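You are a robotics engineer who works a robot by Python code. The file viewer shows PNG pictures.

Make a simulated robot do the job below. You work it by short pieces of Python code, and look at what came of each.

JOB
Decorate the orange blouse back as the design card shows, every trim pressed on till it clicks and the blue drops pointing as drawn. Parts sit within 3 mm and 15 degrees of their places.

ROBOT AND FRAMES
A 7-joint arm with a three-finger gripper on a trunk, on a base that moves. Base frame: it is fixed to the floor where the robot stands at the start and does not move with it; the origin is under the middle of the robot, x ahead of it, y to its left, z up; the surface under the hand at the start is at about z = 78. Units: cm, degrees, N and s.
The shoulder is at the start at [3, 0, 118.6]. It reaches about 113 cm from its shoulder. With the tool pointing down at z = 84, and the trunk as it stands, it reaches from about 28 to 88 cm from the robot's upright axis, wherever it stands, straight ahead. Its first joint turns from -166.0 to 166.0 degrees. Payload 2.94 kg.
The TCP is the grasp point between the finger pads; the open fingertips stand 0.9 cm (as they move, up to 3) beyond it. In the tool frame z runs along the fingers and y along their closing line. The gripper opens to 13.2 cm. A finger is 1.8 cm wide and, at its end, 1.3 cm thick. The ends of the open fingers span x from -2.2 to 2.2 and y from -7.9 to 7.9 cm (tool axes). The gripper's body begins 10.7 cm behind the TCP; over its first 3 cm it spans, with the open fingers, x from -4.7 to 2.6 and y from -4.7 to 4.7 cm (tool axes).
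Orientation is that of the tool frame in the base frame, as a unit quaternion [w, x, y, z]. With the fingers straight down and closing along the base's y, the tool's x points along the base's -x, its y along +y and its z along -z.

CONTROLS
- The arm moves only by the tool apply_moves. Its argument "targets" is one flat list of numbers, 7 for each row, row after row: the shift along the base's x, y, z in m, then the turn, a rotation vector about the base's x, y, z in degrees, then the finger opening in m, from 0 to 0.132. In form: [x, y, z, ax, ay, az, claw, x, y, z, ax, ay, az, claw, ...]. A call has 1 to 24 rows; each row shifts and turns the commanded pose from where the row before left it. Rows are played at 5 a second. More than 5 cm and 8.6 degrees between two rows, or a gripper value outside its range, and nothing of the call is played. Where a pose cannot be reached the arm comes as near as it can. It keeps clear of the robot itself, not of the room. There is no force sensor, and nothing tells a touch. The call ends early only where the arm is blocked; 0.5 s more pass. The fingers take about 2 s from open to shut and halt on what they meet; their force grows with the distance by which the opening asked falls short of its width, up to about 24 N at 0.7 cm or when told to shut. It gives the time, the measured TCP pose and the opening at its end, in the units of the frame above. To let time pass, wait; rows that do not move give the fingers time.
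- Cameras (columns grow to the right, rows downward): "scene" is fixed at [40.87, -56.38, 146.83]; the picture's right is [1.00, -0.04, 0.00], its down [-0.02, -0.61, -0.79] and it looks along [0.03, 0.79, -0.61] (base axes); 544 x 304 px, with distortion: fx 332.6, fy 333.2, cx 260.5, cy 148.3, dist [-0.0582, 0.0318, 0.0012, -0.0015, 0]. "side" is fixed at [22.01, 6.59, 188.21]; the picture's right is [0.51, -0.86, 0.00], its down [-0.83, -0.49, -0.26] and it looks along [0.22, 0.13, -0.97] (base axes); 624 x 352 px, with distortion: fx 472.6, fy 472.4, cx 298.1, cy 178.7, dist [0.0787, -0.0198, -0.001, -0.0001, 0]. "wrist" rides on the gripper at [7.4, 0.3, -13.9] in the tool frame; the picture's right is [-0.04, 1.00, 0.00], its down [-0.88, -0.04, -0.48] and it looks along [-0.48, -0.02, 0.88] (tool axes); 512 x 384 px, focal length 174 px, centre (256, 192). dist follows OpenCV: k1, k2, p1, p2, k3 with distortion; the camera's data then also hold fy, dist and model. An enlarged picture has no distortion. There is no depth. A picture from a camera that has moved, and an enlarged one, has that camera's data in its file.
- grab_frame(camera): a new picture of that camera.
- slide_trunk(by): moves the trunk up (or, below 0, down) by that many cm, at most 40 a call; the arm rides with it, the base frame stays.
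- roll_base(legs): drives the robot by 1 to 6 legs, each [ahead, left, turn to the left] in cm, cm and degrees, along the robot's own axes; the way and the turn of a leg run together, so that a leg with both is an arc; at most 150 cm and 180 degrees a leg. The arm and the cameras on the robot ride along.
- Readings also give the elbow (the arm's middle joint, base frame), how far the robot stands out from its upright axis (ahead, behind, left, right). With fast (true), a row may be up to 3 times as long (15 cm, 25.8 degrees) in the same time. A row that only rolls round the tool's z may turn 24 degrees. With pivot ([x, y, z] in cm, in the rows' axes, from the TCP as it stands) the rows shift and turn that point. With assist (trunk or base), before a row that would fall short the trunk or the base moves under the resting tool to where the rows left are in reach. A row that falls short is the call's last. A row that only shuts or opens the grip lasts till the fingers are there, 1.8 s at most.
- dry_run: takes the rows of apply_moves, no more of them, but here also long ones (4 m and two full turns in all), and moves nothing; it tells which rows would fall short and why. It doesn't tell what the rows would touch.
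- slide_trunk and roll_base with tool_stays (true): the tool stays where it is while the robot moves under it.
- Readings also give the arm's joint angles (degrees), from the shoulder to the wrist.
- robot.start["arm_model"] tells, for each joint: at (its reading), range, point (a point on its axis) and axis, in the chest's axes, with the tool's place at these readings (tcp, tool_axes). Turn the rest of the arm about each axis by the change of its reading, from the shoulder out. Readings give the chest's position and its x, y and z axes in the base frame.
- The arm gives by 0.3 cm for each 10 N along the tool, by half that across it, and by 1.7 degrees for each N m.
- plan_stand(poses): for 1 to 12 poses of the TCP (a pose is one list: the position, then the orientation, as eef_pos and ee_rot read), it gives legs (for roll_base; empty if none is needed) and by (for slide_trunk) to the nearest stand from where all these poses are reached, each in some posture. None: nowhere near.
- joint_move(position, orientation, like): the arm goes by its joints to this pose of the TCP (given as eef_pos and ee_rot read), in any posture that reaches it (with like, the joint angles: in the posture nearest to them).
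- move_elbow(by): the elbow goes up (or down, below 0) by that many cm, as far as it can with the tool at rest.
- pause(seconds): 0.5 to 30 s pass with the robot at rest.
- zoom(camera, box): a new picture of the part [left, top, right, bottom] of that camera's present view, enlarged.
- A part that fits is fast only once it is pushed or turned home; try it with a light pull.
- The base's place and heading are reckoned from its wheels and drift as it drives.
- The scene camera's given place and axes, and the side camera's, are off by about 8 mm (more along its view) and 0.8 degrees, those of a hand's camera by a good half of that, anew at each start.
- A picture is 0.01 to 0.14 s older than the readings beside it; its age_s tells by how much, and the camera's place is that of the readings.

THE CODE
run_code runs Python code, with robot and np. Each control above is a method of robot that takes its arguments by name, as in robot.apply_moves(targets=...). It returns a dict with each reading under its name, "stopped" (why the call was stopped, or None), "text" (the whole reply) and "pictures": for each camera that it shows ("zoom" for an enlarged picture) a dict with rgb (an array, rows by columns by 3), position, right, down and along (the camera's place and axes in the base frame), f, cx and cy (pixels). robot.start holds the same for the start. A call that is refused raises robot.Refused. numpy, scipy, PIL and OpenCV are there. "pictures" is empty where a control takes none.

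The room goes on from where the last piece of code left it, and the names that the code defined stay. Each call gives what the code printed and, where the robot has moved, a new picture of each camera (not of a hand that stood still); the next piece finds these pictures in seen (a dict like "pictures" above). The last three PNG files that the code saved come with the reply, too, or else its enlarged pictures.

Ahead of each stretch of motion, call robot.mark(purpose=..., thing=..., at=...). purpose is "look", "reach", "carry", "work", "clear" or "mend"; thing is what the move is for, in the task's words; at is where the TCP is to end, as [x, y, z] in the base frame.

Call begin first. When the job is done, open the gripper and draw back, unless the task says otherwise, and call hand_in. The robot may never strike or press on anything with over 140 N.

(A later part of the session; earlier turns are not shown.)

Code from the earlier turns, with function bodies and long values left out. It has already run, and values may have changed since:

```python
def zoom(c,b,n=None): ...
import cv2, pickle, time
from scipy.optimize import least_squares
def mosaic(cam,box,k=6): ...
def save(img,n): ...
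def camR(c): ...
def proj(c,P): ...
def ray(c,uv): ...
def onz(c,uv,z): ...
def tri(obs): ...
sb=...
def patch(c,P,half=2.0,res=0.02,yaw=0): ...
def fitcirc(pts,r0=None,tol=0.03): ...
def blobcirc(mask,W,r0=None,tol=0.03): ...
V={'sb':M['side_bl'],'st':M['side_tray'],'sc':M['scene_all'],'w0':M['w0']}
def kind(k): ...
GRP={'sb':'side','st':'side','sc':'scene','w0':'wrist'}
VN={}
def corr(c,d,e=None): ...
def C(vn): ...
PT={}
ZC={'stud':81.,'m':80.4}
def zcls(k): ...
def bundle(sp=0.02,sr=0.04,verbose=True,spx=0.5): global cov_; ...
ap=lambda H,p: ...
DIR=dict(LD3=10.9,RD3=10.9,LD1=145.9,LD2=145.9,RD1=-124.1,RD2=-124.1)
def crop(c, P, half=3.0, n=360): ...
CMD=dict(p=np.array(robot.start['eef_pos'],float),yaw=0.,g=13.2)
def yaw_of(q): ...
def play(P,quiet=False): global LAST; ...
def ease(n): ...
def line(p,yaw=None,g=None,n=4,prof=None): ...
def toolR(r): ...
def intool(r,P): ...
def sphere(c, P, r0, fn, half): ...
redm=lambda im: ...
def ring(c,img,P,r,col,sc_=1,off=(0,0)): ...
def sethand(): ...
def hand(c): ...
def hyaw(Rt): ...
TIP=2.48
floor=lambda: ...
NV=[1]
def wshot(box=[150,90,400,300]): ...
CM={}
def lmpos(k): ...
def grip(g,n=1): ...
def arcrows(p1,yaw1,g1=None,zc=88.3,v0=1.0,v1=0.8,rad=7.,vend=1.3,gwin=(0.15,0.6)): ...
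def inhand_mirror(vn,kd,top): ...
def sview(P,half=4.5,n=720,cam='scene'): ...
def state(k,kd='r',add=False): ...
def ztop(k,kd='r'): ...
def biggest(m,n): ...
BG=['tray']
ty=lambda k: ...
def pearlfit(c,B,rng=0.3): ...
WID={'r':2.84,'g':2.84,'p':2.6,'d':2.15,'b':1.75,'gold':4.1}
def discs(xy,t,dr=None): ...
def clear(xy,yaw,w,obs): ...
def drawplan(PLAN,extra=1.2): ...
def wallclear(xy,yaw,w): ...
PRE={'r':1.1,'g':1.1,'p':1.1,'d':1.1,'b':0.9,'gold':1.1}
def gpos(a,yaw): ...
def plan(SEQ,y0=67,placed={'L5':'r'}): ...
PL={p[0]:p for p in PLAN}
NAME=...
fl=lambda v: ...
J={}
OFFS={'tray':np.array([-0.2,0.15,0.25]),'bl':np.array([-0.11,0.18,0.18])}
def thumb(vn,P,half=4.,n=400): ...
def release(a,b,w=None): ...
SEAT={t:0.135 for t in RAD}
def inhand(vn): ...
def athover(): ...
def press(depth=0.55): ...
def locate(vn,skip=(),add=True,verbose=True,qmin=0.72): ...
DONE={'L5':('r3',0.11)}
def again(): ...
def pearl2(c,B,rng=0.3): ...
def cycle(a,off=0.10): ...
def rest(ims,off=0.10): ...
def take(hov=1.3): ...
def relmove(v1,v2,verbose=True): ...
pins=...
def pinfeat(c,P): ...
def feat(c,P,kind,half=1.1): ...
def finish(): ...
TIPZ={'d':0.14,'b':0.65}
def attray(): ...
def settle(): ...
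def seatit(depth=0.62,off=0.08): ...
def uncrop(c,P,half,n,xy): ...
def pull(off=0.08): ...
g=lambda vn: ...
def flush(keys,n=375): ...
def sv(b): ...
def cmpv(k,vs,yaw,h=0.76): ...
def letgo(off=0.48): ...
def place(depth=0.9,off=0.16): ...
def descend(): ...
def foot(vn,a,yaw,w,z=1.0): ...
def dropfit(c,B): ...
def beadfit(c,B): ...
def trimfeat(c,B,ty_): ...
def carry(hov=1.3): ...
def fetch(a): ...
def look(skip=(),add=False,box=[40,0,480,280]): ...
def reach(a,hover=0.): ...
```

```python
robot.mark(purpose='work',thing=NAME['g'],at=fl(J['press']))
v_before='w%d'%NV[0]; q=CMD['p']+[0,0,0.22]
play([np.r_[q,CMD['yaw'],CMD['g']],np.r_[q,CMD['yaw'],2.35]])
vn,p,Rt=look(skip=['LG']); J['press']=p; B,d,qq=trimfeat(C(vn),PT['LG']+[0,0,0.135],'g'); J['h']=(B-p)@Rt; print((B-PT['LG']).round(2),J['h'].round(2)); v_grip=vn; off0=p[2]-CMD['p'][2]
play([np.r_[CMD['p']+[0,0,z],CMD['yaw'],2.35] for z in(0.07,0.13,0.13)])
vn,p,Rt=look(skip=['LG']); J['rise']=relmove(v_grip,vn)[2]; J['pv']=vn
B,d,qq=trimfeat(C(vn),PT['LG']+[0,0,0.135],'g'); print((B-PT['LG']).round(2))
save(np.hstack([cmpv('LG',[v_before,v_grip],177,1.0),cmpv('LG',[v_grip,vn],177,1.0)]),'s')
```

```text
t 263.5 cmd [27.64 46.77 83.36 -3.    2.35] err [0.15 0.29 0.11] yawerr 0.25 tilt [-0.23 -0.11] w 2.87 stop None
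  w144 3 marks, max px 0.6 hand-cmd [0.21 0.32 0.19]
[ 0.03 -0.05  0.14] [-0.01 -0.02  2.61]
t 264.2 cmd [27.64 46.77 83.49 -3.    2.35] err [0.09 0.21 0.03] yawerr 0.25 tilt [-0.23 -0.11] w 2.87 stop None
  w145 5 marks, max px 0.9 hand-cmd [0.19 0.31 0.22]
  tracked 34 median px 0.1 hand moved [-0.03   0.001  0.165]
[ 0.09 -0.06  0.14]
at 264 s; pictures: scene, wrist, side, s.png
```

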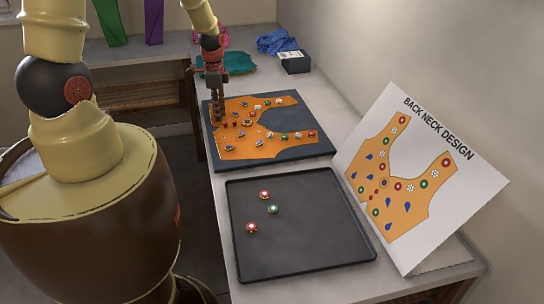

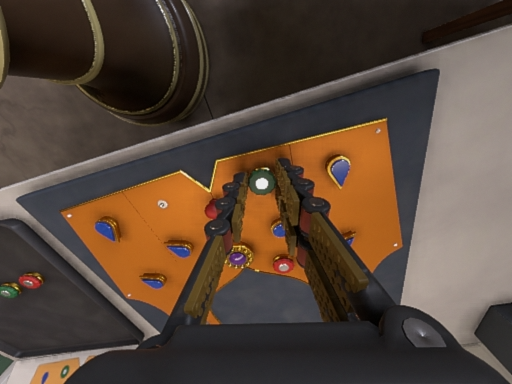

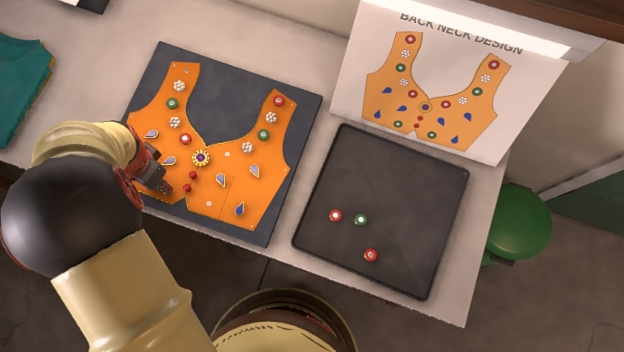

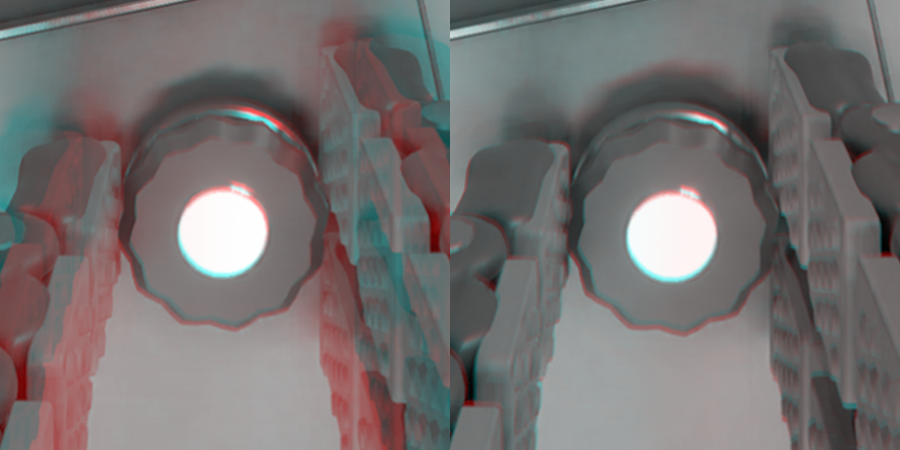

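```python
robot.mark(purpose='mend',thing=NAME['g'],at=fl(J['press']))
play([np.r_[CMD['p']+[0,0,z],CMD['yaw'],1.94] for z in(0.15,0.6,1.05,1.2)])
J['h'][2]=2.64; athover()
place(0.8,0.09)
```

```text
t 265.5 cmd [27.64 46.77 84.69 -3.    1.94] err [0.09 0.13 0.09] yawerr 0.25 tilt [-0.23 -0.22] w 2.8 stop None
  w146 5 marks, max px 1.0 hand-cmd [0.19 0.31 0.17]
in hand [-0.02 -0.02  2.64] was [-0.01 -0.02  2.64] (np.float64(0.7), np.float64(0.82)) to go [-0.03  0.07 -1.29] turn 0 w 2.8
t 267.1 cmd [27.61 46.84 82.6  -3.    1.94] err [0.25 0.18 0.81] yawerr 0.25 tilt [-0.23 -0.22] w 2.8 stop None
  w147 3 marks, max px 0.9 hand-cmd [0.18 0.29 0.94]
pressed: trim-seat [-0.01 -0.01 -0.03] in hand [-0.02 -0.01  2.64] None deflection 0.77
t 268.2 cmd [27.61 46.84 83.45 -3.    1.94] err [ 0.24  0.17 -0.04] yawerr 0.25 tilt [-0.12 -0.23] w 2.8 stop None
  w148 4 marks, max px 0.8 hand-cmd [0.18 0.29 0.09]
  tracked 37 median px 0.14 hand moved [-0.008 -0.007 -0.   ]
pulled: in hand [-0.01 -0.02  2.64] None
t 269.1 cmd [27.61 46.84 83.09 -3.    3.78] err [0.17 0.07 0.11] yawerr 0.14 tilt [-0.23 -0.22] w 3.78 stop None
  w149 3 marks, max px 0.4 hand-cmd [0.3  0.25 0.24]
  tracked 40 median px 0.21 hand moved [ 0.127 -0.033 -0.211]
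LG released: off place [-0.02 -0.01] dir err None (np.float64(0.67), np.float64(1.0))
at 269 s; pictures: scene, wrist, side, s.png
```

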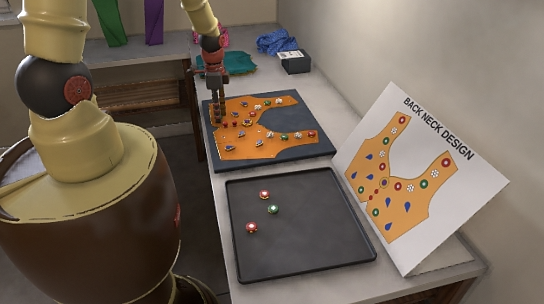

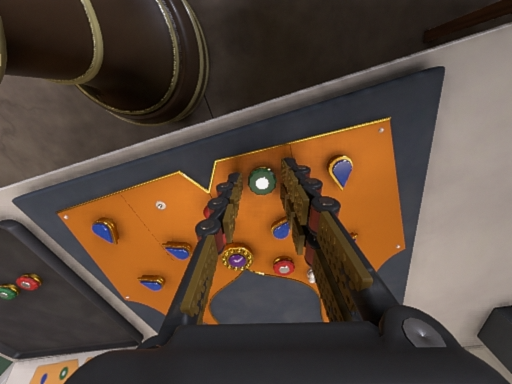

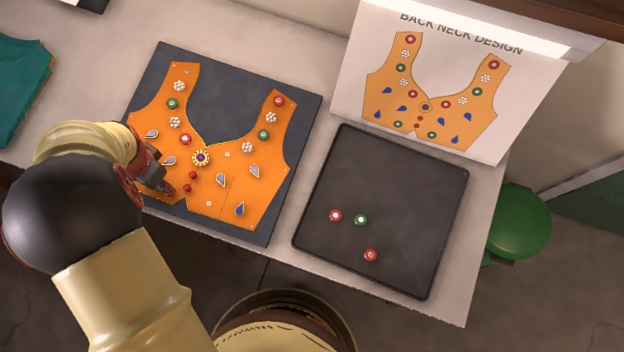

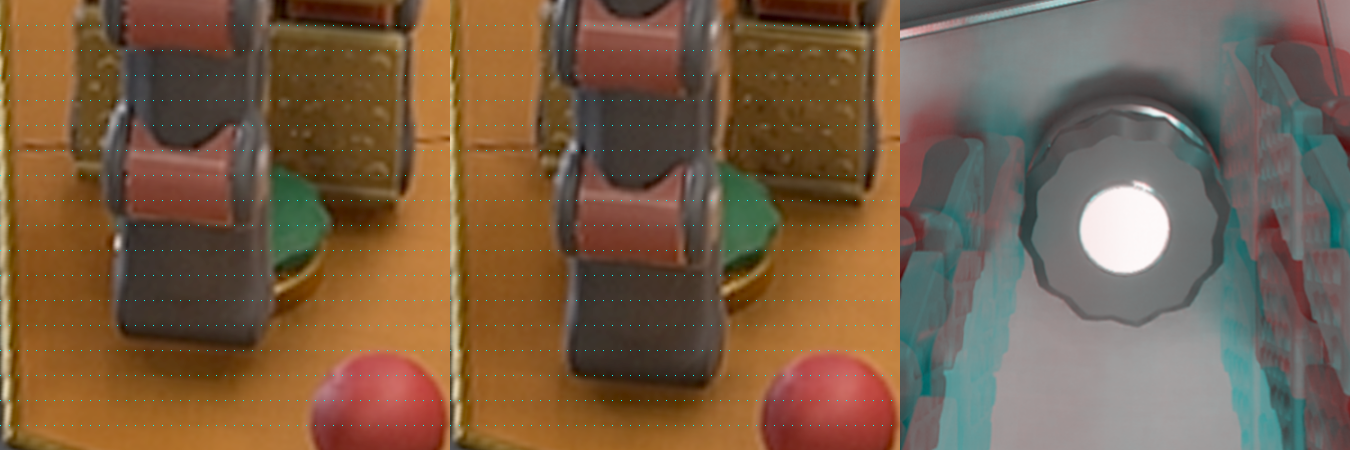

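```python
def reach(a,hover=0.):
    OFFS['tray']=np.array([0.13,0.22,0.1]); OFFS['bl']=np.array([0.17,0.3,0.2])
    _,b,yp,yq,c1,c2=PL[a]; t=ty(a); tip=TIPZ.get(t,0.2)
    tgt=np.r_[gpos(a,yp),floor()+tip+TIP]; J.clear(); J.update(a=a,b=b,t=t,tgt=tgt,yp=yp,yq=yq)
    robot.mark(purpose='reach',thing=NAME[t],at=fl(tgt))
    play(arcrows(tgt+[0,0,hover]-OFFS['tray'],yp,WID[t]+PRE[t],v0=1.8,v1=max(0.5,1.5-hover)))
    return attray()
fetch('g3'); place(0.8,0.08)
```

```text
t 272.7 cmd [44.77  3.27 81.73 -3.    3.94] err [0.05 0.03 0.1 ] yawerr 0.25 tilt [-0.01 -0.23] w 3.91 stop None
  w150 3 marks, max px 0.3 hand-cmd [0.06 0.17 0.23]
trim seen [ 0. -0.  0.] None (np.float64(0.63), np.float64(0.99)) hand-target [-0.07 -0.05  0.13]
t 273.7 cmd [44.77  3.27 81.73 -3.    1.94] err [ 0.09  0.25 -0.05] yawerr 0.25 tilt [-0.01 -0.23] w 2.78 stop None
  w151 2 marks, max px 0.1 hand-cmd [0.16 0.16 0.18]
gripped: hand moved [ 0.1  -0.01 -0.06] trim moved [ 0.01 -0.06  0.  ] None
t 276.8 cmd [29.86 35.42 84.79 -3.    1.94] err [-0.01  0.08  0.15] yawerr 0.25 tilt [-0.01 -0.23] w 2.78 stop None
  w152 3 marks, max px 0.8 hand-cmd [0.11 0.3  0.3 ]
in hand [-0.05 -0.01  2.75] was [0.02 0.   2.75] (np.float64(0.74), np.float64(0.7)) to go [-0.01  0.02 -1.4 ] turn 0 w 2.78
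t 278.4 cmd [29.85 35.44 82.59 -3.    1.94] err [-0.01  0.16  0.93] yawerr 0.14 tilt [-0.01 -0.46] w 2.78 stop None
  w153 4 marks, max px 0.7 hand-cmd [0.17 0.3  1.06]
pressed: trim-seat [ 0.03  0.   -0.04] in hand [-0.02  0.01  2.75] None deflection 0.76
t 279.5 cmd [29.85 35.44 83.57 -3.    1.94] err [-0.    0.16 -0.05] yawerr 0.14 tilt [-0.01 -0.57] w 2.78 stop None
  w154 4 marks, max px 0.7 hand-cmd [0.17 0.3  0.07]
  tracked 138 median px 0.25 hand moved [ 0.006  0.012 -0.011]
pulled: in hand [-0.03  0.01  2.75] None
t 280.4 cmd [29.85 35.44 83.2  -3.    3.73] err [-0.03  0.07  0.13] yawerr 0.14 tilt [-0.12 -0.23] w 3.73 stop None
  w155 4 marks, max px 0.5 hand-cmd [0.15 0.28 0.25]
  tracked 124 median px 0.28 hand moved [-0.015 -0.02  -0.196]
RG released: off place [-0.    0.01] dir err None (np.float64(0.67), np.float64(1.0))
at 280 s; pictures: scene, wrist, side, f.png, s.png
```

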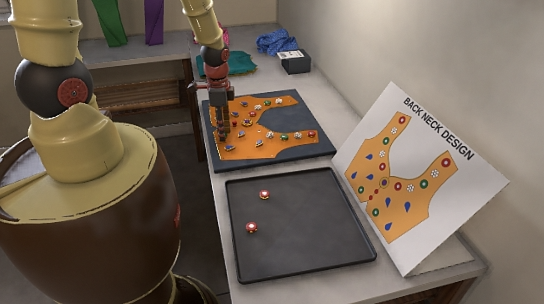

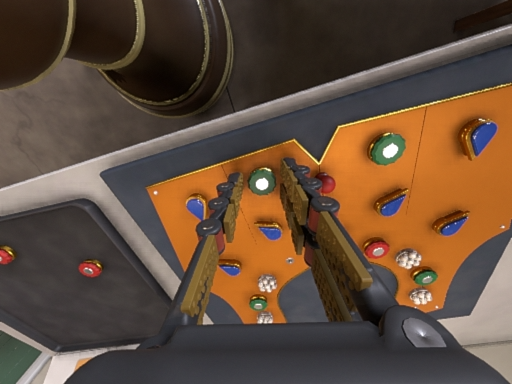

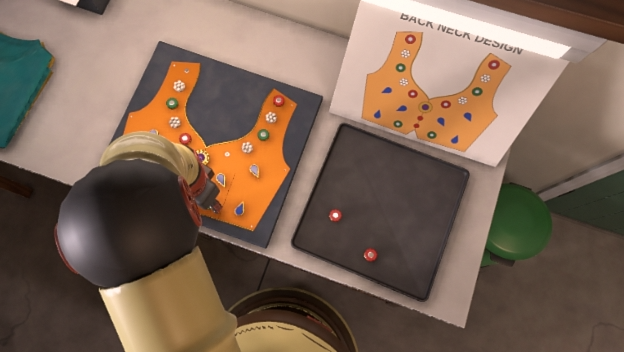

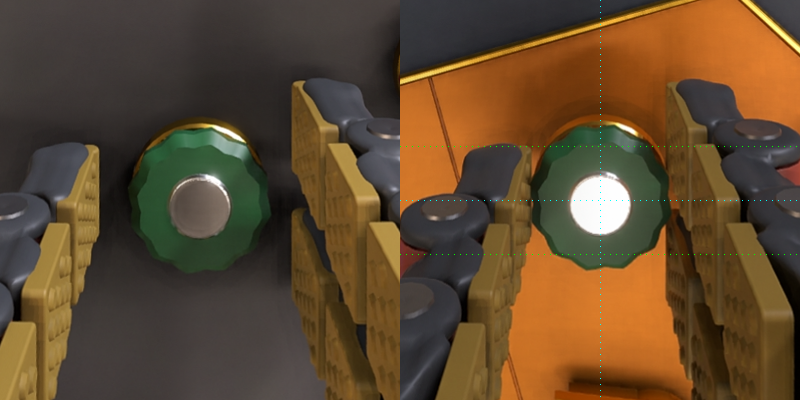

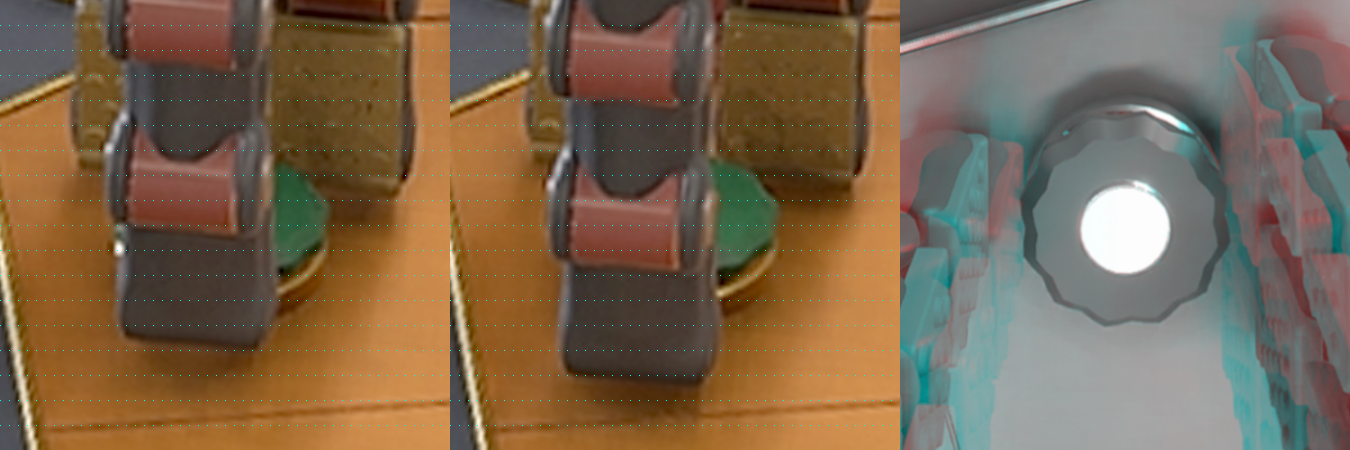

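```python
fetch('r2'); place(0.8,0.09)
```

```text
t 283.3 cmd [42.64  8.85 81.73 -3.    3.94] err [0.21 0.14 0.33] yawerr 0.14 tilt [0.12 0.23] w 3.96 stop None
  w156 3 marks, max px 0.7 hand-cmd [0.23 0.26 0.36]
trim seen [ 0.01 -0.    0.  ] None (np.float64(0.61), np.float64(0.95)) hand-target [0.1  0.04 0.26]
t 284.9 cmd [42.55  8.8  81.46 -3.    1.94] err [0.27 0.18 0.3 ] yawerr 0.14 tilt [0.   0.11] w 2.86 stop None
t 288.5 cmd [55.25 58.66 84.71 -3.    1.94] err [0.2  0.25 0.13] yawerr 0.14 tilt [-0.11  0.  ] w 2.86 stop None
  w157 1 marks, max px 0.1 hand-cmd [0.27 0.3  0.25]
in hand [-0.05 -0.01  2.68] was [ 0.   -0.01  2.68] (np.float64(0.62), np.float64(1.0)) to go [-0.15 -0.   -1.35] turn 0 w 2.86
t 290.2 cmd [55.1  58.66 82.57 -3.    1.94] err [0.23 0.23 0.87] yawerr 0.14 tilt [0.   0.11] w 2.86 stop None
  w158 1 marks, max px 0.2 hand-cmd [0.28 0.3  0.9 ]
pressed: trim-seat [ 0.02 -0.02 -0.15] in hand [-0.05 -0.03  2.68] None deflection 0.65
t 291.3 cmd [55.1  58.66 83.38 -3.    1.94] err [0.23 0.23 0.06] yawerr 0.14 tilt [0.   0.11] w 2.86 stop None
  w159 1 marks, max px 0.2 hand-cmd [0.28 0.3  0.09]
  tracked 204 median px 0.4 hand moved [-0.009 -0.001  0.04 ]
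pulled: in hand [-0.05 -0.02  2.68] None
t 292.2 cmd [55.1  58.66 83.02 -3.    3.81] err [0.14 0.23 0.04] yawerr 0.14 tilt [0. 0.] w 3.74 stop None
  w160 1 marks, max px 0.1 hand-cmd [0.21 0.22 0.29]
  tracked 217 median px 0.46 hand moved [-0.101 -0.089 -0.31 ]
L1 released: off place [0.03 0.  ] dir err None (np.float64(0.62), np.float64(1.0))
at 292 s; pictures: scene, wrist, side, f.png, s.png
```

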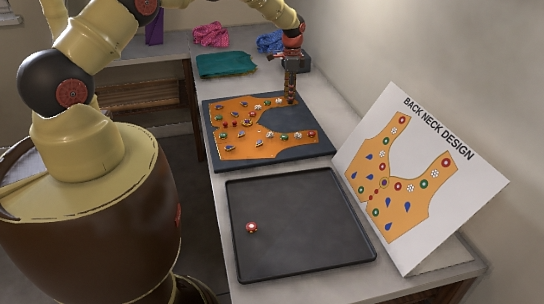

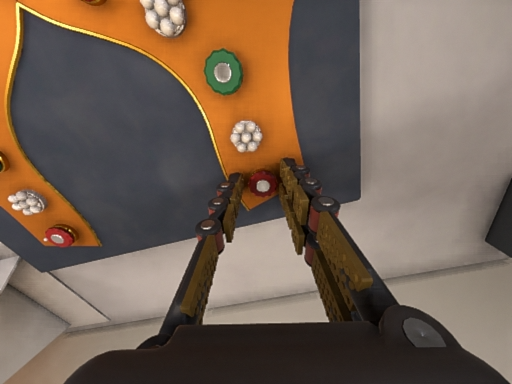

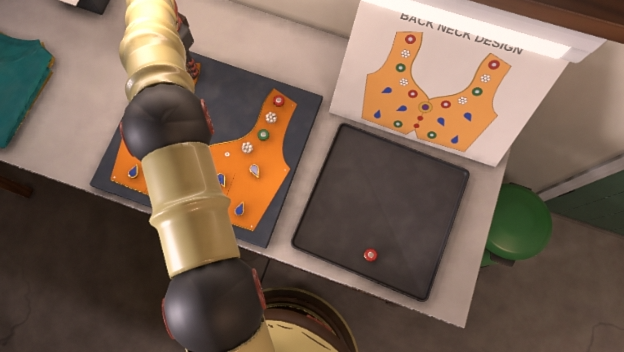

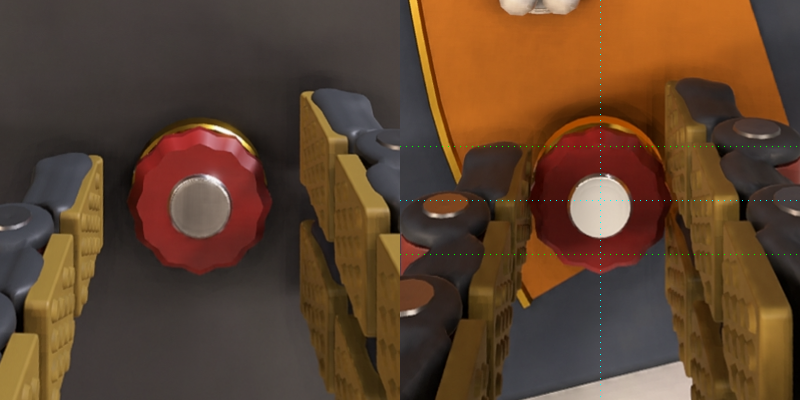

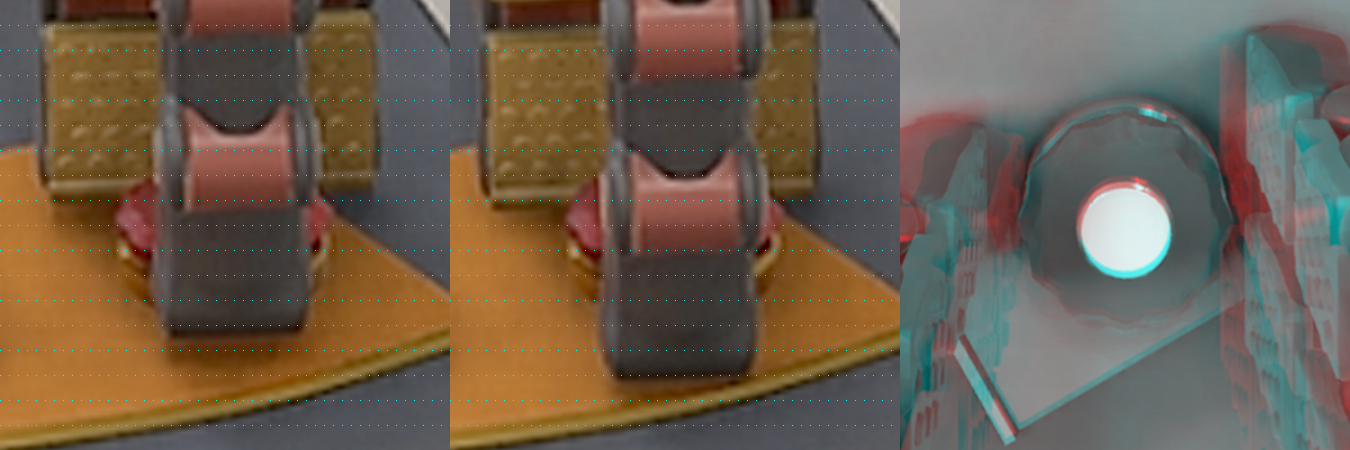

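```python
def relpose(v1,v2):
    c1,c2=C(v1),C(v2); g1,g2=[cv2.cvtColor(c['rgb'],cv2.COLOR_RGB2GRAY) for c in(c1,c2)]
    h,w=g1.shape; yy,xx=np.mgrid[:h,:w]; X=(xx-c1['cx'])/c1['f']*174.3+256; Y=(yy-c1['cy'])/c1['f']*174.3+192
    m=~((Y>150)&(abs(X-268)<55+(Y-150)*0.55))&(g1>8); m[:25]=m[-25:]=False; m[:,:25]=m[:,-25:]=False
    p=cv2.goodFeaturesToTrack(g1,150,0.06,18,mask=m.astype(np.uint8),blockSize=11)
    P=np.array([onz(c1,u,ZC['stud']+0.1) for u in p[:,0]])
    near=np.array([min(np.linalg.norm(q[:2]-PT[k][:2]) for k in DONE) for q in P]); P=np.array([onz(c1,u,ZC['stud']+(0.85 if n<1.9 else 0.05)) for u,n in zip(p[:,0],near)])
    k=(P[:,0]>24)&(P[:,0]<64)&(P[:,1]>22)&(P[:,1]<64); p=p[k]; P=P[k]
    q0=proj(c2,P).astype(np.float32)[:,None]
    q,s,_=cv2.calcOpticalFlowPyrLK(g1,g2,p,q0.copy(),winSize=(25,25),maxLevel=2,flags=cv2.OPTFLOW_USE_INITIAL_FLOW); k=s[:,0]==1
    o=least_squares(lambda e:np.r_[((proj(corr(c2,e),P[k])-q[k,0])/0.5).ravel(),e/[.3,.3,.3,.2,.2,.2]],np.zeros(6),loss='cauchy')
    VN[v2]=VN[v2]+o.x; print(v1,v2,k.sum(),'med px',round(np.median(abs(o.fun))*0.5,2),'moved',(hand(C(v2))[0]-hand(c1)[0]).round(3),'hand-cmd',(hand(C(v2))[0]-CM[v2]['p']).round(2))
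print((hand(C('w157'))[0]-CM['w157']['p']).round(2))
relpose('w157','w158'); relpose('w158','w159'); relpose('w159','w160')
for v in['w158','w159','w160']: print((trimfeat(C(v),PT['L1']+[0,0,.135],'r')[0]-PT['L1']).round(3))
save(np.hstack([cmpv('L1',['w158','w159'],177,1.1),cmpv('L1',['w159','w160'],177,1.1)]),'s')
```

```text
[0.27 0.3  0.25]
w157 w158 64 med px 0.56 moved [-0.108  0.006 -1.303] hand-cmd [0.31 0.31 1.09]
w158 w159 87 med px 0.37 moved [-0.    0.    0.01] hand-cmd [0.31 0.31 0.29]
w159 w160 96 med px 0.29 moved [-0.098 -0.087 -0.297] hand-cmd [0.21 0.22 0.35]
[ 0.06  -0.002  0.135]
[ 0.063 -0.002  0.135]
[0.066 0.005 0.135]
at 292 s; pictures: s.png
```

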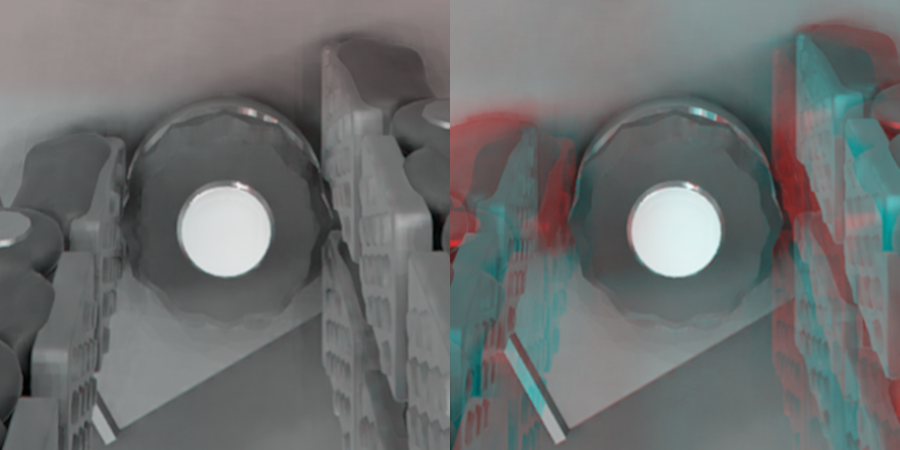

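```python
def press(depth=0.55):
    b,t=J['b'],J['t']; s=CMD['p']+J['go']; y=CMD['yaw']; J['seat']=s
    robot.mark(purpose='work',thing=NAME[t],at=fl(s+OFFS['bl']))
    play([np.r_[s+[0,0,z],y,CMD['g']] for z in(0.9,0.6,0.25,-0.1,-0.4,-depth,-depth,-depth)])
    vn,p,Rt=look(skip=[b]); relpose(J['hv'],vn); p,Rt=hand(C(vn)); B,d,q,h=inhand(vn); J['press']=p
    J['gap']=B-PT[b]-[0,0,SEAT[t]]
    print('pressed: trim-seat',J['gap'].round(2),'in hand',h.round(2),'deflection',round(p[2]-CMD['p'][2]-OFFS['bl'][2],2))
def reach(a,hover=0.):
    OFFS['tray']=np.array([0.15,0.2,0.2]); OFFS['bl']=np.array([0.17,0.3,0.25])
    _,b,yp,yq,c1,c2=PL[a]; t=ty(a); tip=TIPZ.get(t,0.2)
    tgt=np.r_[gpos(a,yp),floor()+tip+TIP]; J.clear(); J.update(a=a,b=b,t=t,tgt=tgt,yp=yp,yq=yq)
    robot.mark(purpose='reach',thing=NAME[t],at=fl(tgt))
    play(arcrows(tgt+[0,0,hover]-OFFS['tray'],yp,WID[t]+PRE[t],v0=1.8,v1=max(0.5,1.5-hover)))
    return attray()
ob=[d for k in DONE for d in discs(PT[k],ty(DONE[k][0]),DIR.get(k))]
print([(y,round(min(clear(PT['R5'],y,3.8,ob),clear(PT['R5'],y,2.84,ob)),2)) for y in range(-50,20,5)])
PL['r4']=('r4','R5',-8.,-25.,0,0)
fetch('r4')
```

```text
[(-50, np.float64(1.54)), (-45, np.float64(1.72)), (-40, np.float64(1.89)), (-35, np.float64(1.75)), (-30, np.float64(1.6)), (-25, np.float64(1.42)), (-20, np.float64(1.18)), (-15, np.float64(0.91)), (-10, np.float64(0.65)), (-5, np.float64(0.44)), (0, np.float64(0.28)), (5, np.float64(0.2)), (10, np.float64(0.19)), (15, np.float64(0.26))]
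t 296.4 cmd [38.81 -2.49 81.63 -8.    3.94] err [0.24 0.02 0.07] yawerr -0.02 tilt [-0.11  0.12] w 3.92 stop None
  w161 1 marks, max px 0.0 hand-cmd [0.21 0.15 0.16]
trim seen [ 0. -0.  0.] None (np.float64(0.61), np.float64(0.95)) hand-target [ 0.06 -0.05 -0.04]
t 297.4 cmd [38.81 -2.49 81.63 -8.    1.94] err [0.18 0.03 0.07] yawerr -0.02 tilt [-0.11  0.01] w 2.84 stop None
t 300.7 cmd [ 42.14  38.24  84.63 -25.     1.94] err [0.33 0.18 0.16] yawerr 0.29 tilt [ 0.09 -0.14] w 2.84 stop None
  w162 6 marks, max px 1.2 hand-cmd [0.38 0.25 0.33]
in hand [ 0.15 -0.    2.64] was [0.06 0.05 2.64] (np.float64(0.61), np.float64(0.98)) to go [-0.1   0.06 -1.38] turn 0 w 2.84
at 301 s; pictures: scene, wrist, side, f.png
```

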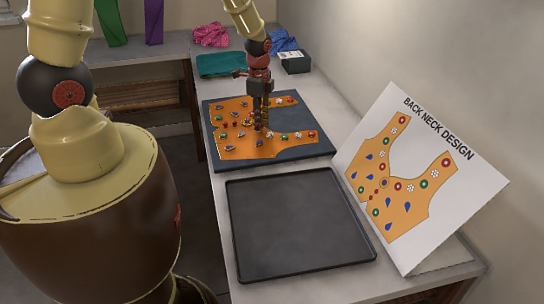

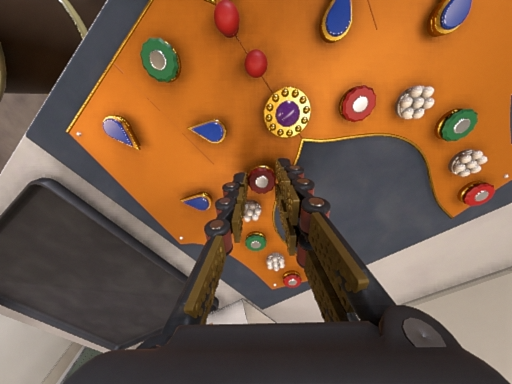

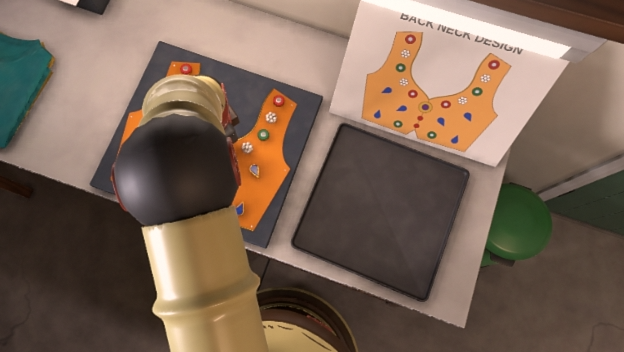

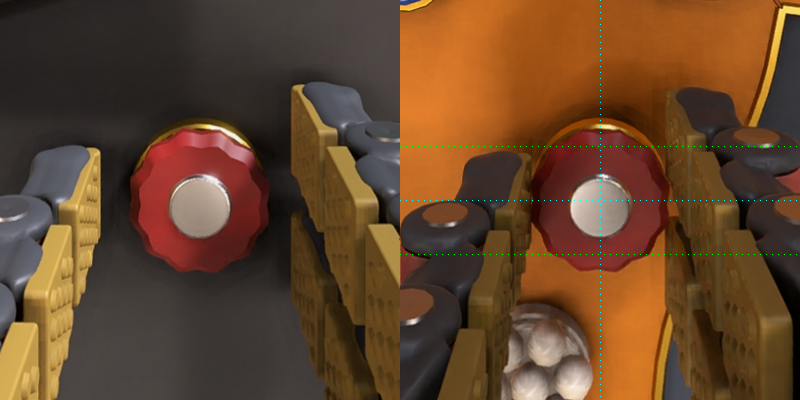

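```python
J['h'][2]=2.69; athover(); place(0.8,0.12)
```

```text
w163 6 marks, max px 1.2 hand-cmd [0.38 0.25 0.33]
in hand [ 0.13 -0.    2.69] was [ 0.15 -0.    2.69] (np.float64(0.61), np.float64(0.97)) to go [-0.12  0.07 -1.33] turn 0 w 2.84
t 302.4 cmd [ 42.02  38.32  82.5  -25.     1.94] err [0.15 0.14 0.93] yawerr 0.18 tilt [ 0.04 -0.36] w 2.84 stop None
  w164 5 marks, max px 1.0 hand-cmd [0.34 0.27 1.13]
w163 w164 136 med px 0.4 moved [-0.164  0.091 -1.339] hand-cmd [0.33 0.27 1.12]
pressed: trim-seat [-0.01 -0.01 -0.01] in hand [ 0.09 -0.01  2.69] deflection 0.79
t 303.5 cmd [ 42.02  38.32  83.5  -25.     1.94] err [ 0.15  0.13 -0.08] yawerr 0.18 tilt [ 0.06 -0.25] w 2.84 stop None
  w165 5 marks, max px 0.9 hand-cmd [0.33 0.27 0.12]
  tracked 283 median px 0.12 hand moved [-0.007 -0.005 -0.017]
pulled: in hand [ 0.08 -0.    2.69] None
t 304.6 cmd [ 42.02  38.32  83.17 -25.     3.79] err [0.1  0.28 0.04] yawerr 0.18 tilt [0.02 0.11] w 3.79 stop None
  w166 5 marks, max px 1.0 hand-cmd [0.19 0.26 0.26]
  tracked 275 median px 0.2 hand moved [-0.149 -0.012 -0.197]
R5 released: off place [-0.01 -0.01] dir err None (np.float64(0.61), np.float64(0.94))
at 305 s; pictures: scene, wrist, side, s.png
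```

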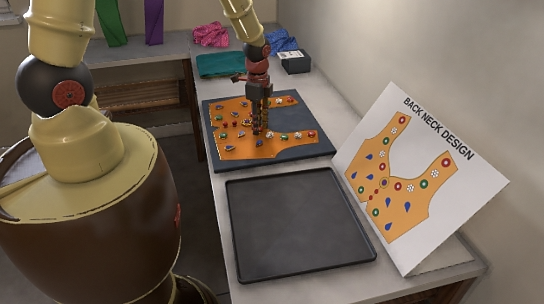

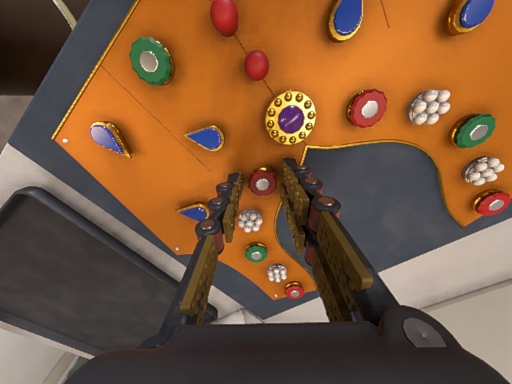

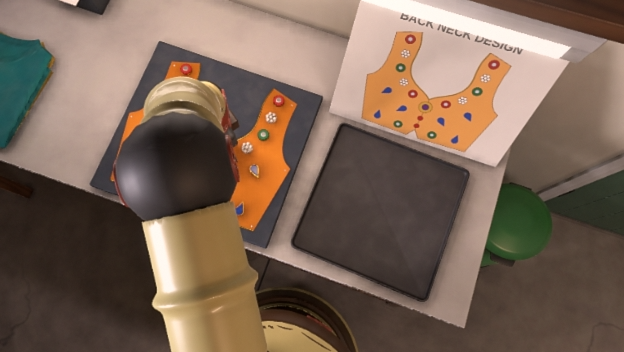

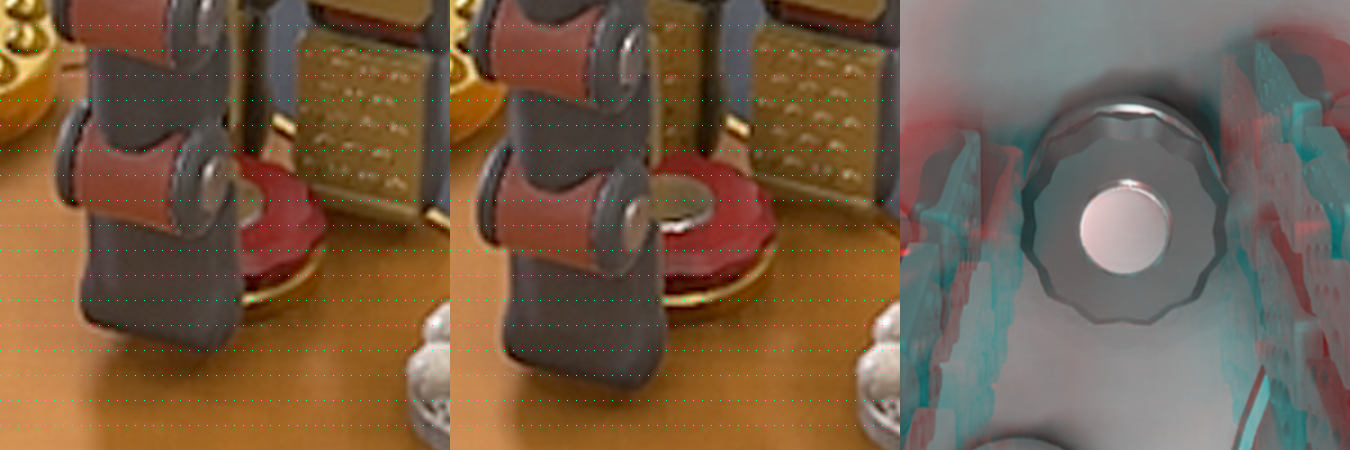

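```python
pre=flush(['L1','L2','R1','R2','R3','RD1','RD2','RD3'])
robot.mark(purpose='clear',thing='blouse',at=[52,-10,98])
p0=CMD['p'].copy(); P1=np.array([52,-10.,98]); ctrl=np.array([p0+[0,0,2],p0+[0,0,14],[47,10,98],P1])
t=np.linspace(0,1,400)[:,None]; Q=np.vstack([p0,(1-t)**3*ctrl[0]+3*(1-t)**2*t*ctrl[1]+3*(1-t)*t*t*ctrl[2]+t**3*ctrl[3]])
s=np.r_[0,np.cumsum(np.linalg.norm(np.diff(Q,axis=0),axis=1))]
w=np.array([1.4,2.6,3.7]+[4.5]*9+[3.7,2.6,1.5,0.6]); si=np.cumsum(w)/w.sum()*s[-1]; print(s[-1],w.sum())
rows=[np.r_[[np.interp(v,s,Q[:,i]) for i in range(3)],-25+25*np.clip((k-2)/11,0,1),CMD['g'] if k<3 else 13.2] for k,v in enumerate(si)]
play(rows)
V['fin']=mosaic('side',[88,38,326,250]); GRP['fin']='side'; V['fsc']=mosaic('scene',[198,85,335,175]); GRP['fsc']='scene'
save(pre,'pre'); save(V['fin'],'fin'); save(cv2.resize(V['fsc']['rgb'],None,fx=1.7,fy=1.7,interpolation=cv2.INTER_CUBIC),'fsc')
```

```text
56.268101841232436 56.599999999999994
t 308.4 cmd [ 52.  -10.   98.    0.   13.2] err [ 0.24 -0.02 -0.08] yawerr 0.11 tilt [-0.23 -0.  ] w 13.19 stop None
at 308 s; pictures: scene, wrist, side, pre.png, fin.png, fsc.png
```

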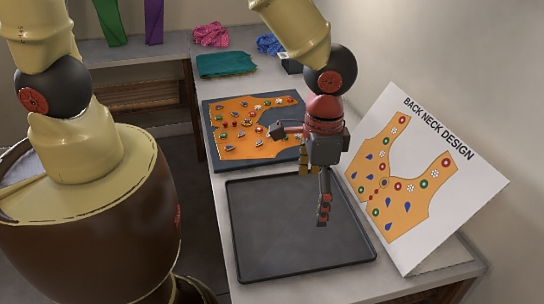

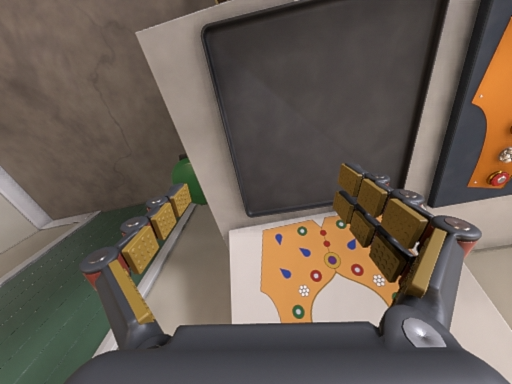

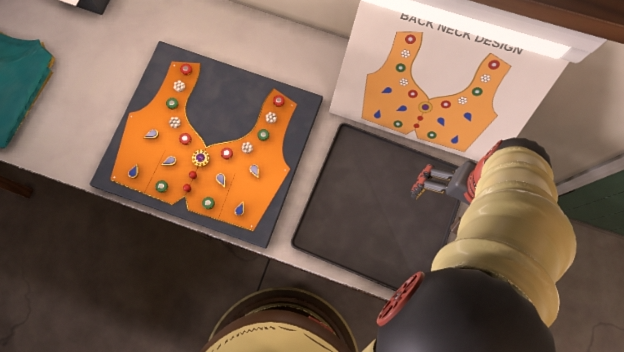

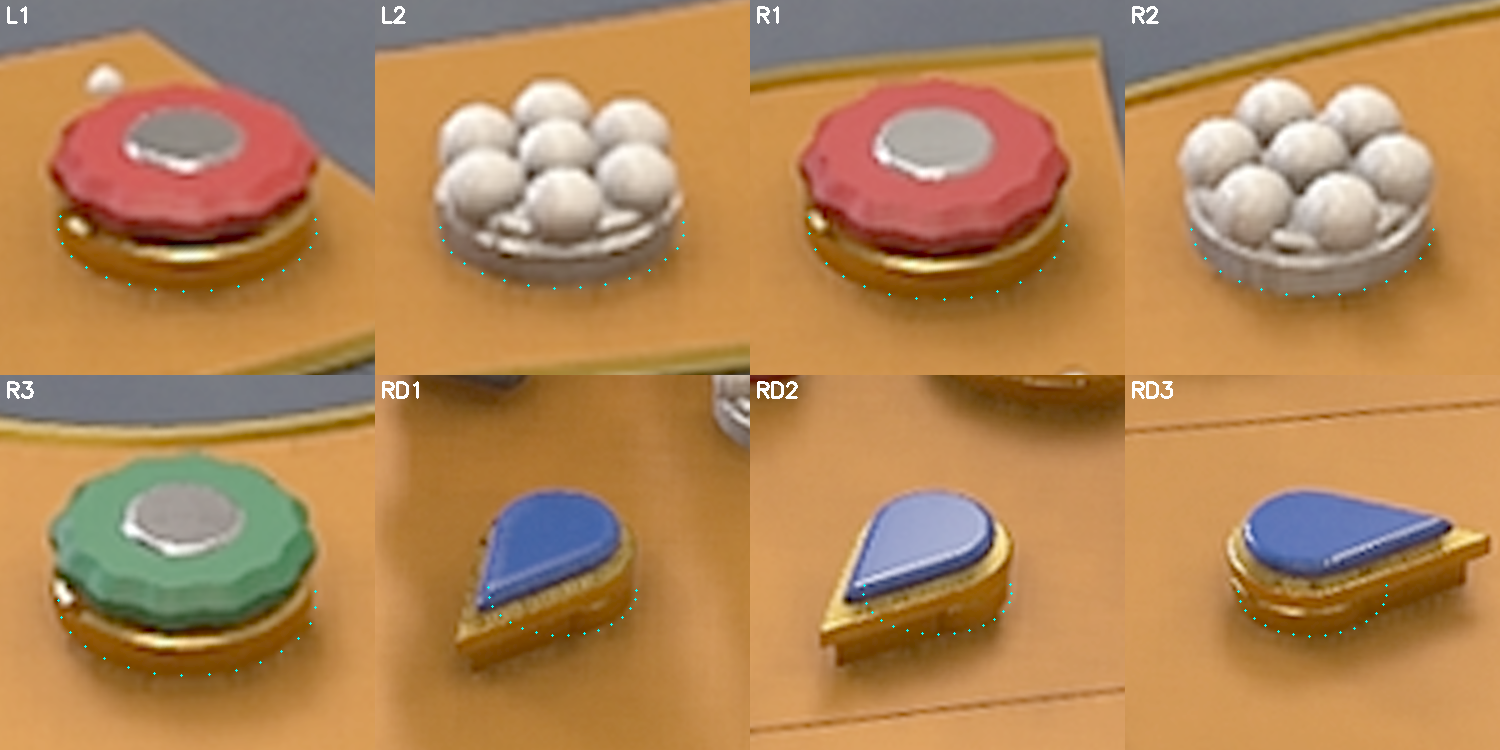

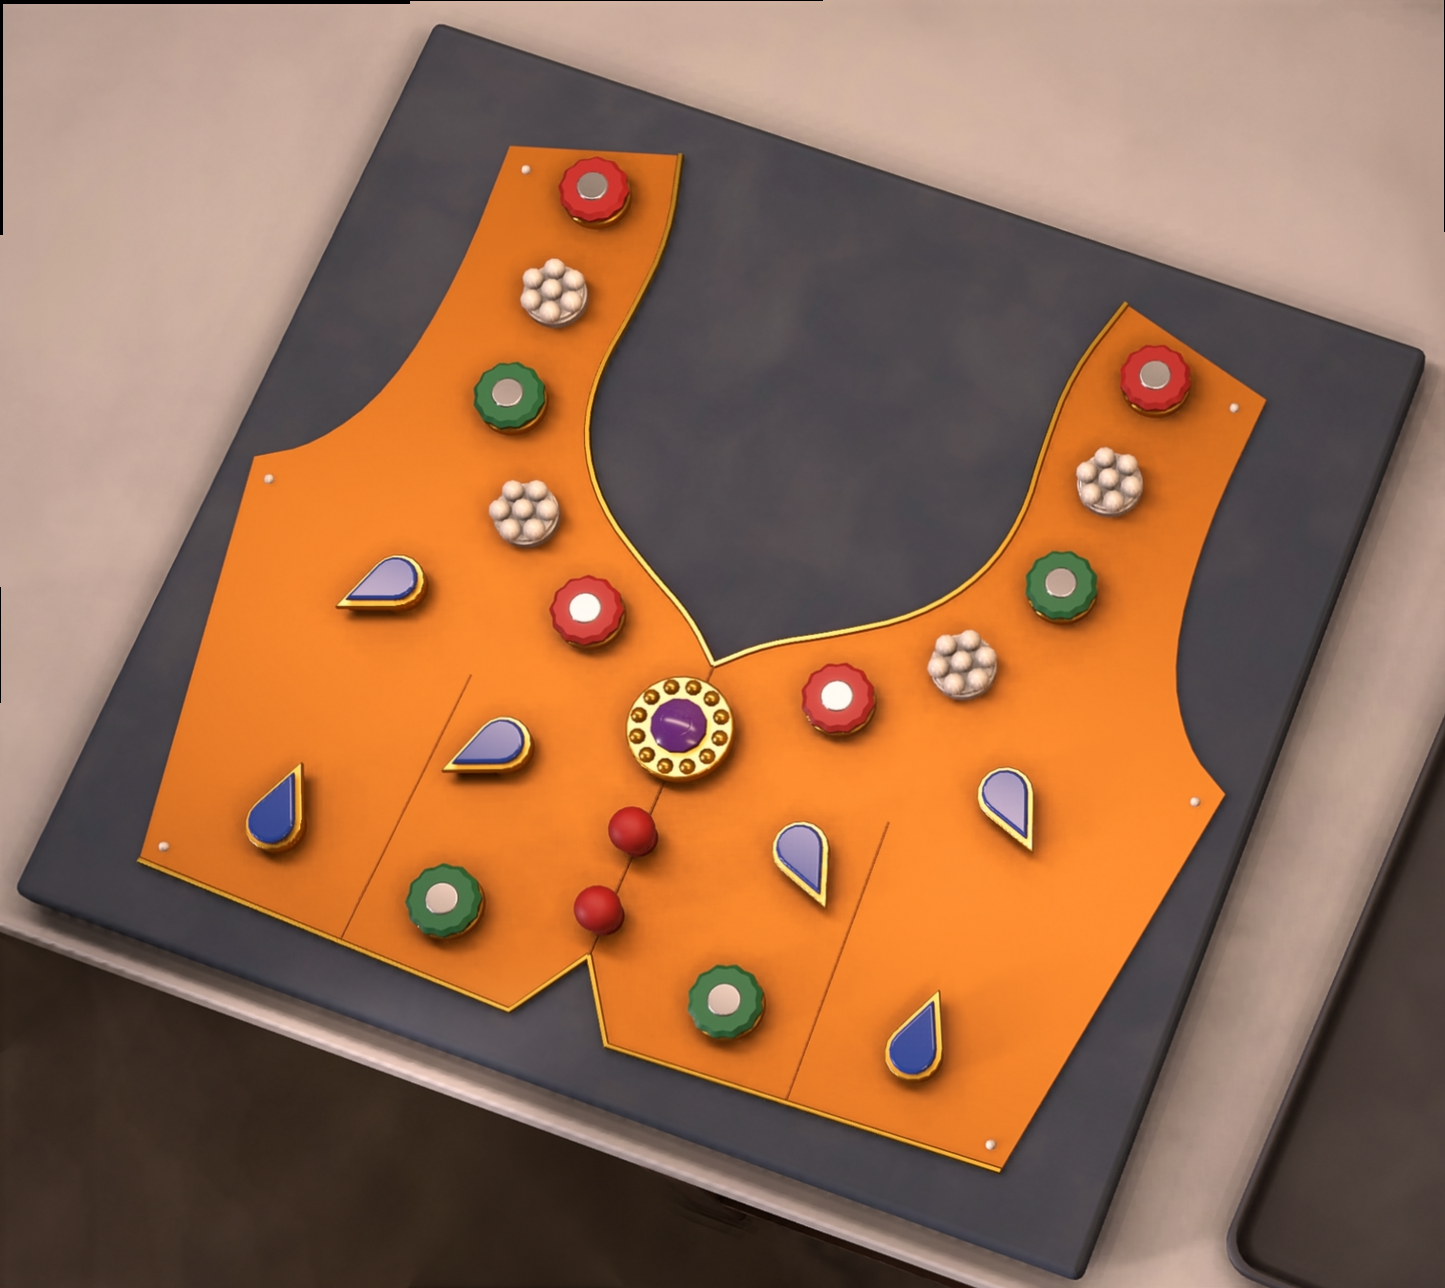

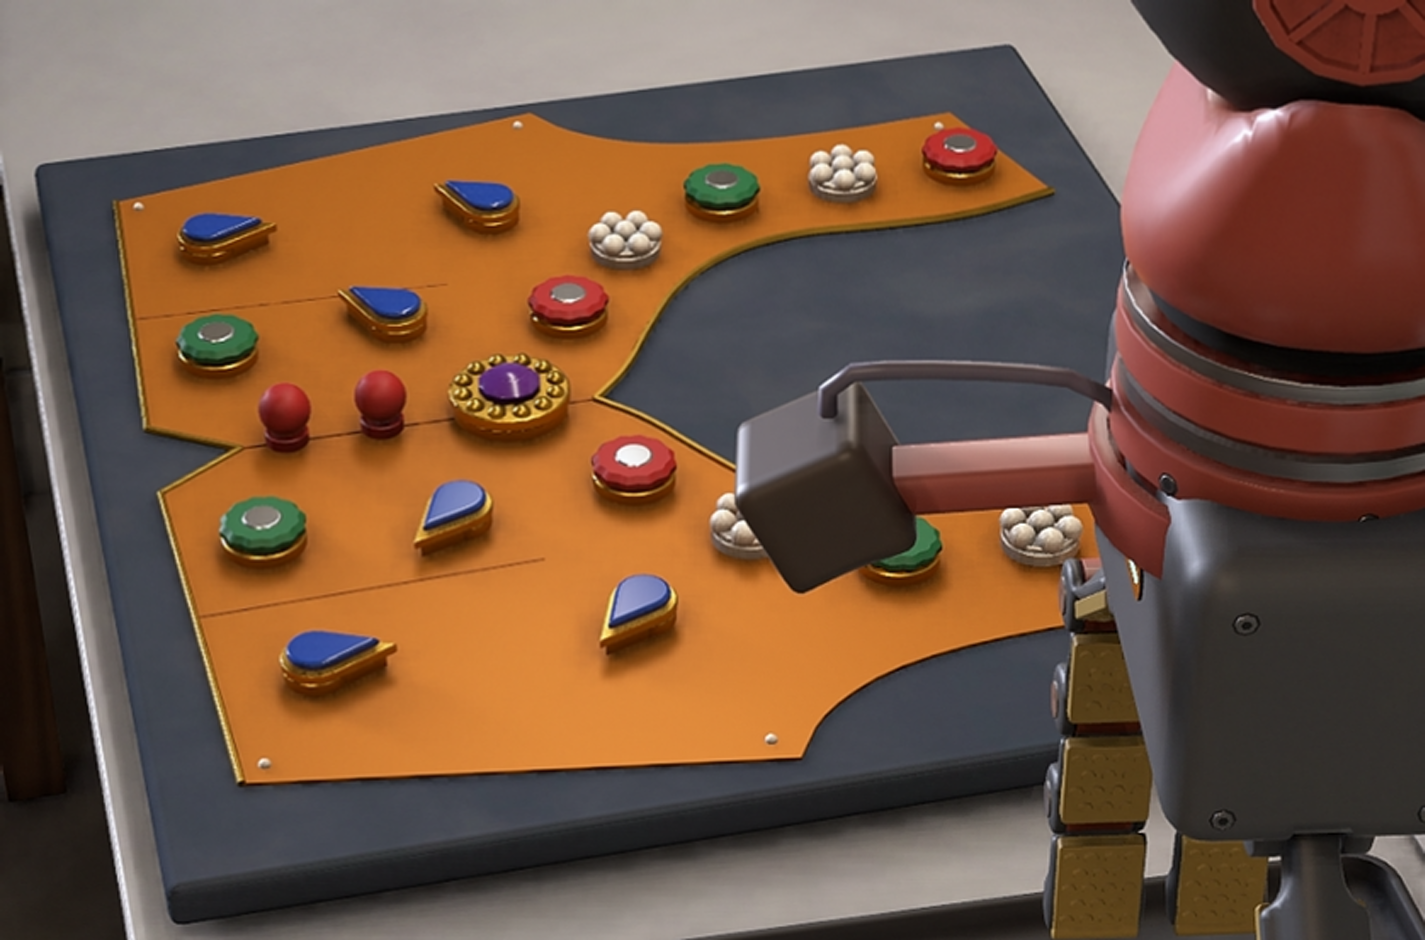

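```python
c=C('fin'); BG[0]='bl'
sh=np.array([onz(c,pinfeat(c,PT[k]),PT[k][2])-PT[k] for k in pins]); print('board shift',sh[:,:2].round(2).tolist())
A=cv2.estimateAffinePartial2D(np.array([PT[k][:2] for k in pins]),np.array([PT[k][:2] for k in pins])+sh[:,:2])[0]
for k in sb:
    t=ty(DONE[k][0]); S=np.r_[A@np.r_[PT[k][:2],1],PT[k][2]+0.135]
    B,d,q=(pearlfit(c,S-[0,0,0.05]) if t=='p' else trimfeat(c,S,t)); print(k,t,((B-S)[:2]*10).round(1),'mm',None if d is None else round((d-DIR[k]+180)%360-180,1))
save(flush(['L3','L4','L5','R5','LG','RG','C0','C1','C2','LD1','LD2','LD3']),'s')
```

```text
board shift [[-0.05, -0.02], [-0.05, -0.03], [-0.04, -0.04], [-0.06, -0.04], [-0.06, -0.03], [-0.06, -0.04]]
L1 r [ 0.1 -0.1] mm None
L2 p [0.4 0.6] mm None
L3 g [ 0.1 -0.1] mm None
L4 p [0.5 0.7] mm None
L5 r [ 0.  -0.1] mm None
LD1 d [-0.2 -0.6] mm -1.6
LD2 d [-1.  -1.6] mm -4.4
LD3 d [-0.2 -0. ] mm 0.1
LG g [-0.  -0.1] mm None
C0 gold [-0.1 -0.2] mm None
C1 b [-0.1 -0.3] mm None
C2 b [-0.  -0.1] mm None
R1 r [ 0.1 -0.1] mm None
R2 p [0.7 0.7] mm None
R3 g [-0. -0.] mm None
R4 p [0.2 0.8] mm None
R5 r [-0.  -0.1] mm None
RD1 d [-0.1 -0.1] mm 0.0
RD2 d [-0.1 -0.1] mm -0.9
RD3 d [-0.3 -0.1] mm -0.6
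RG g [-0.  -0.1] mm None
at 308 s; pictures: s.png
```

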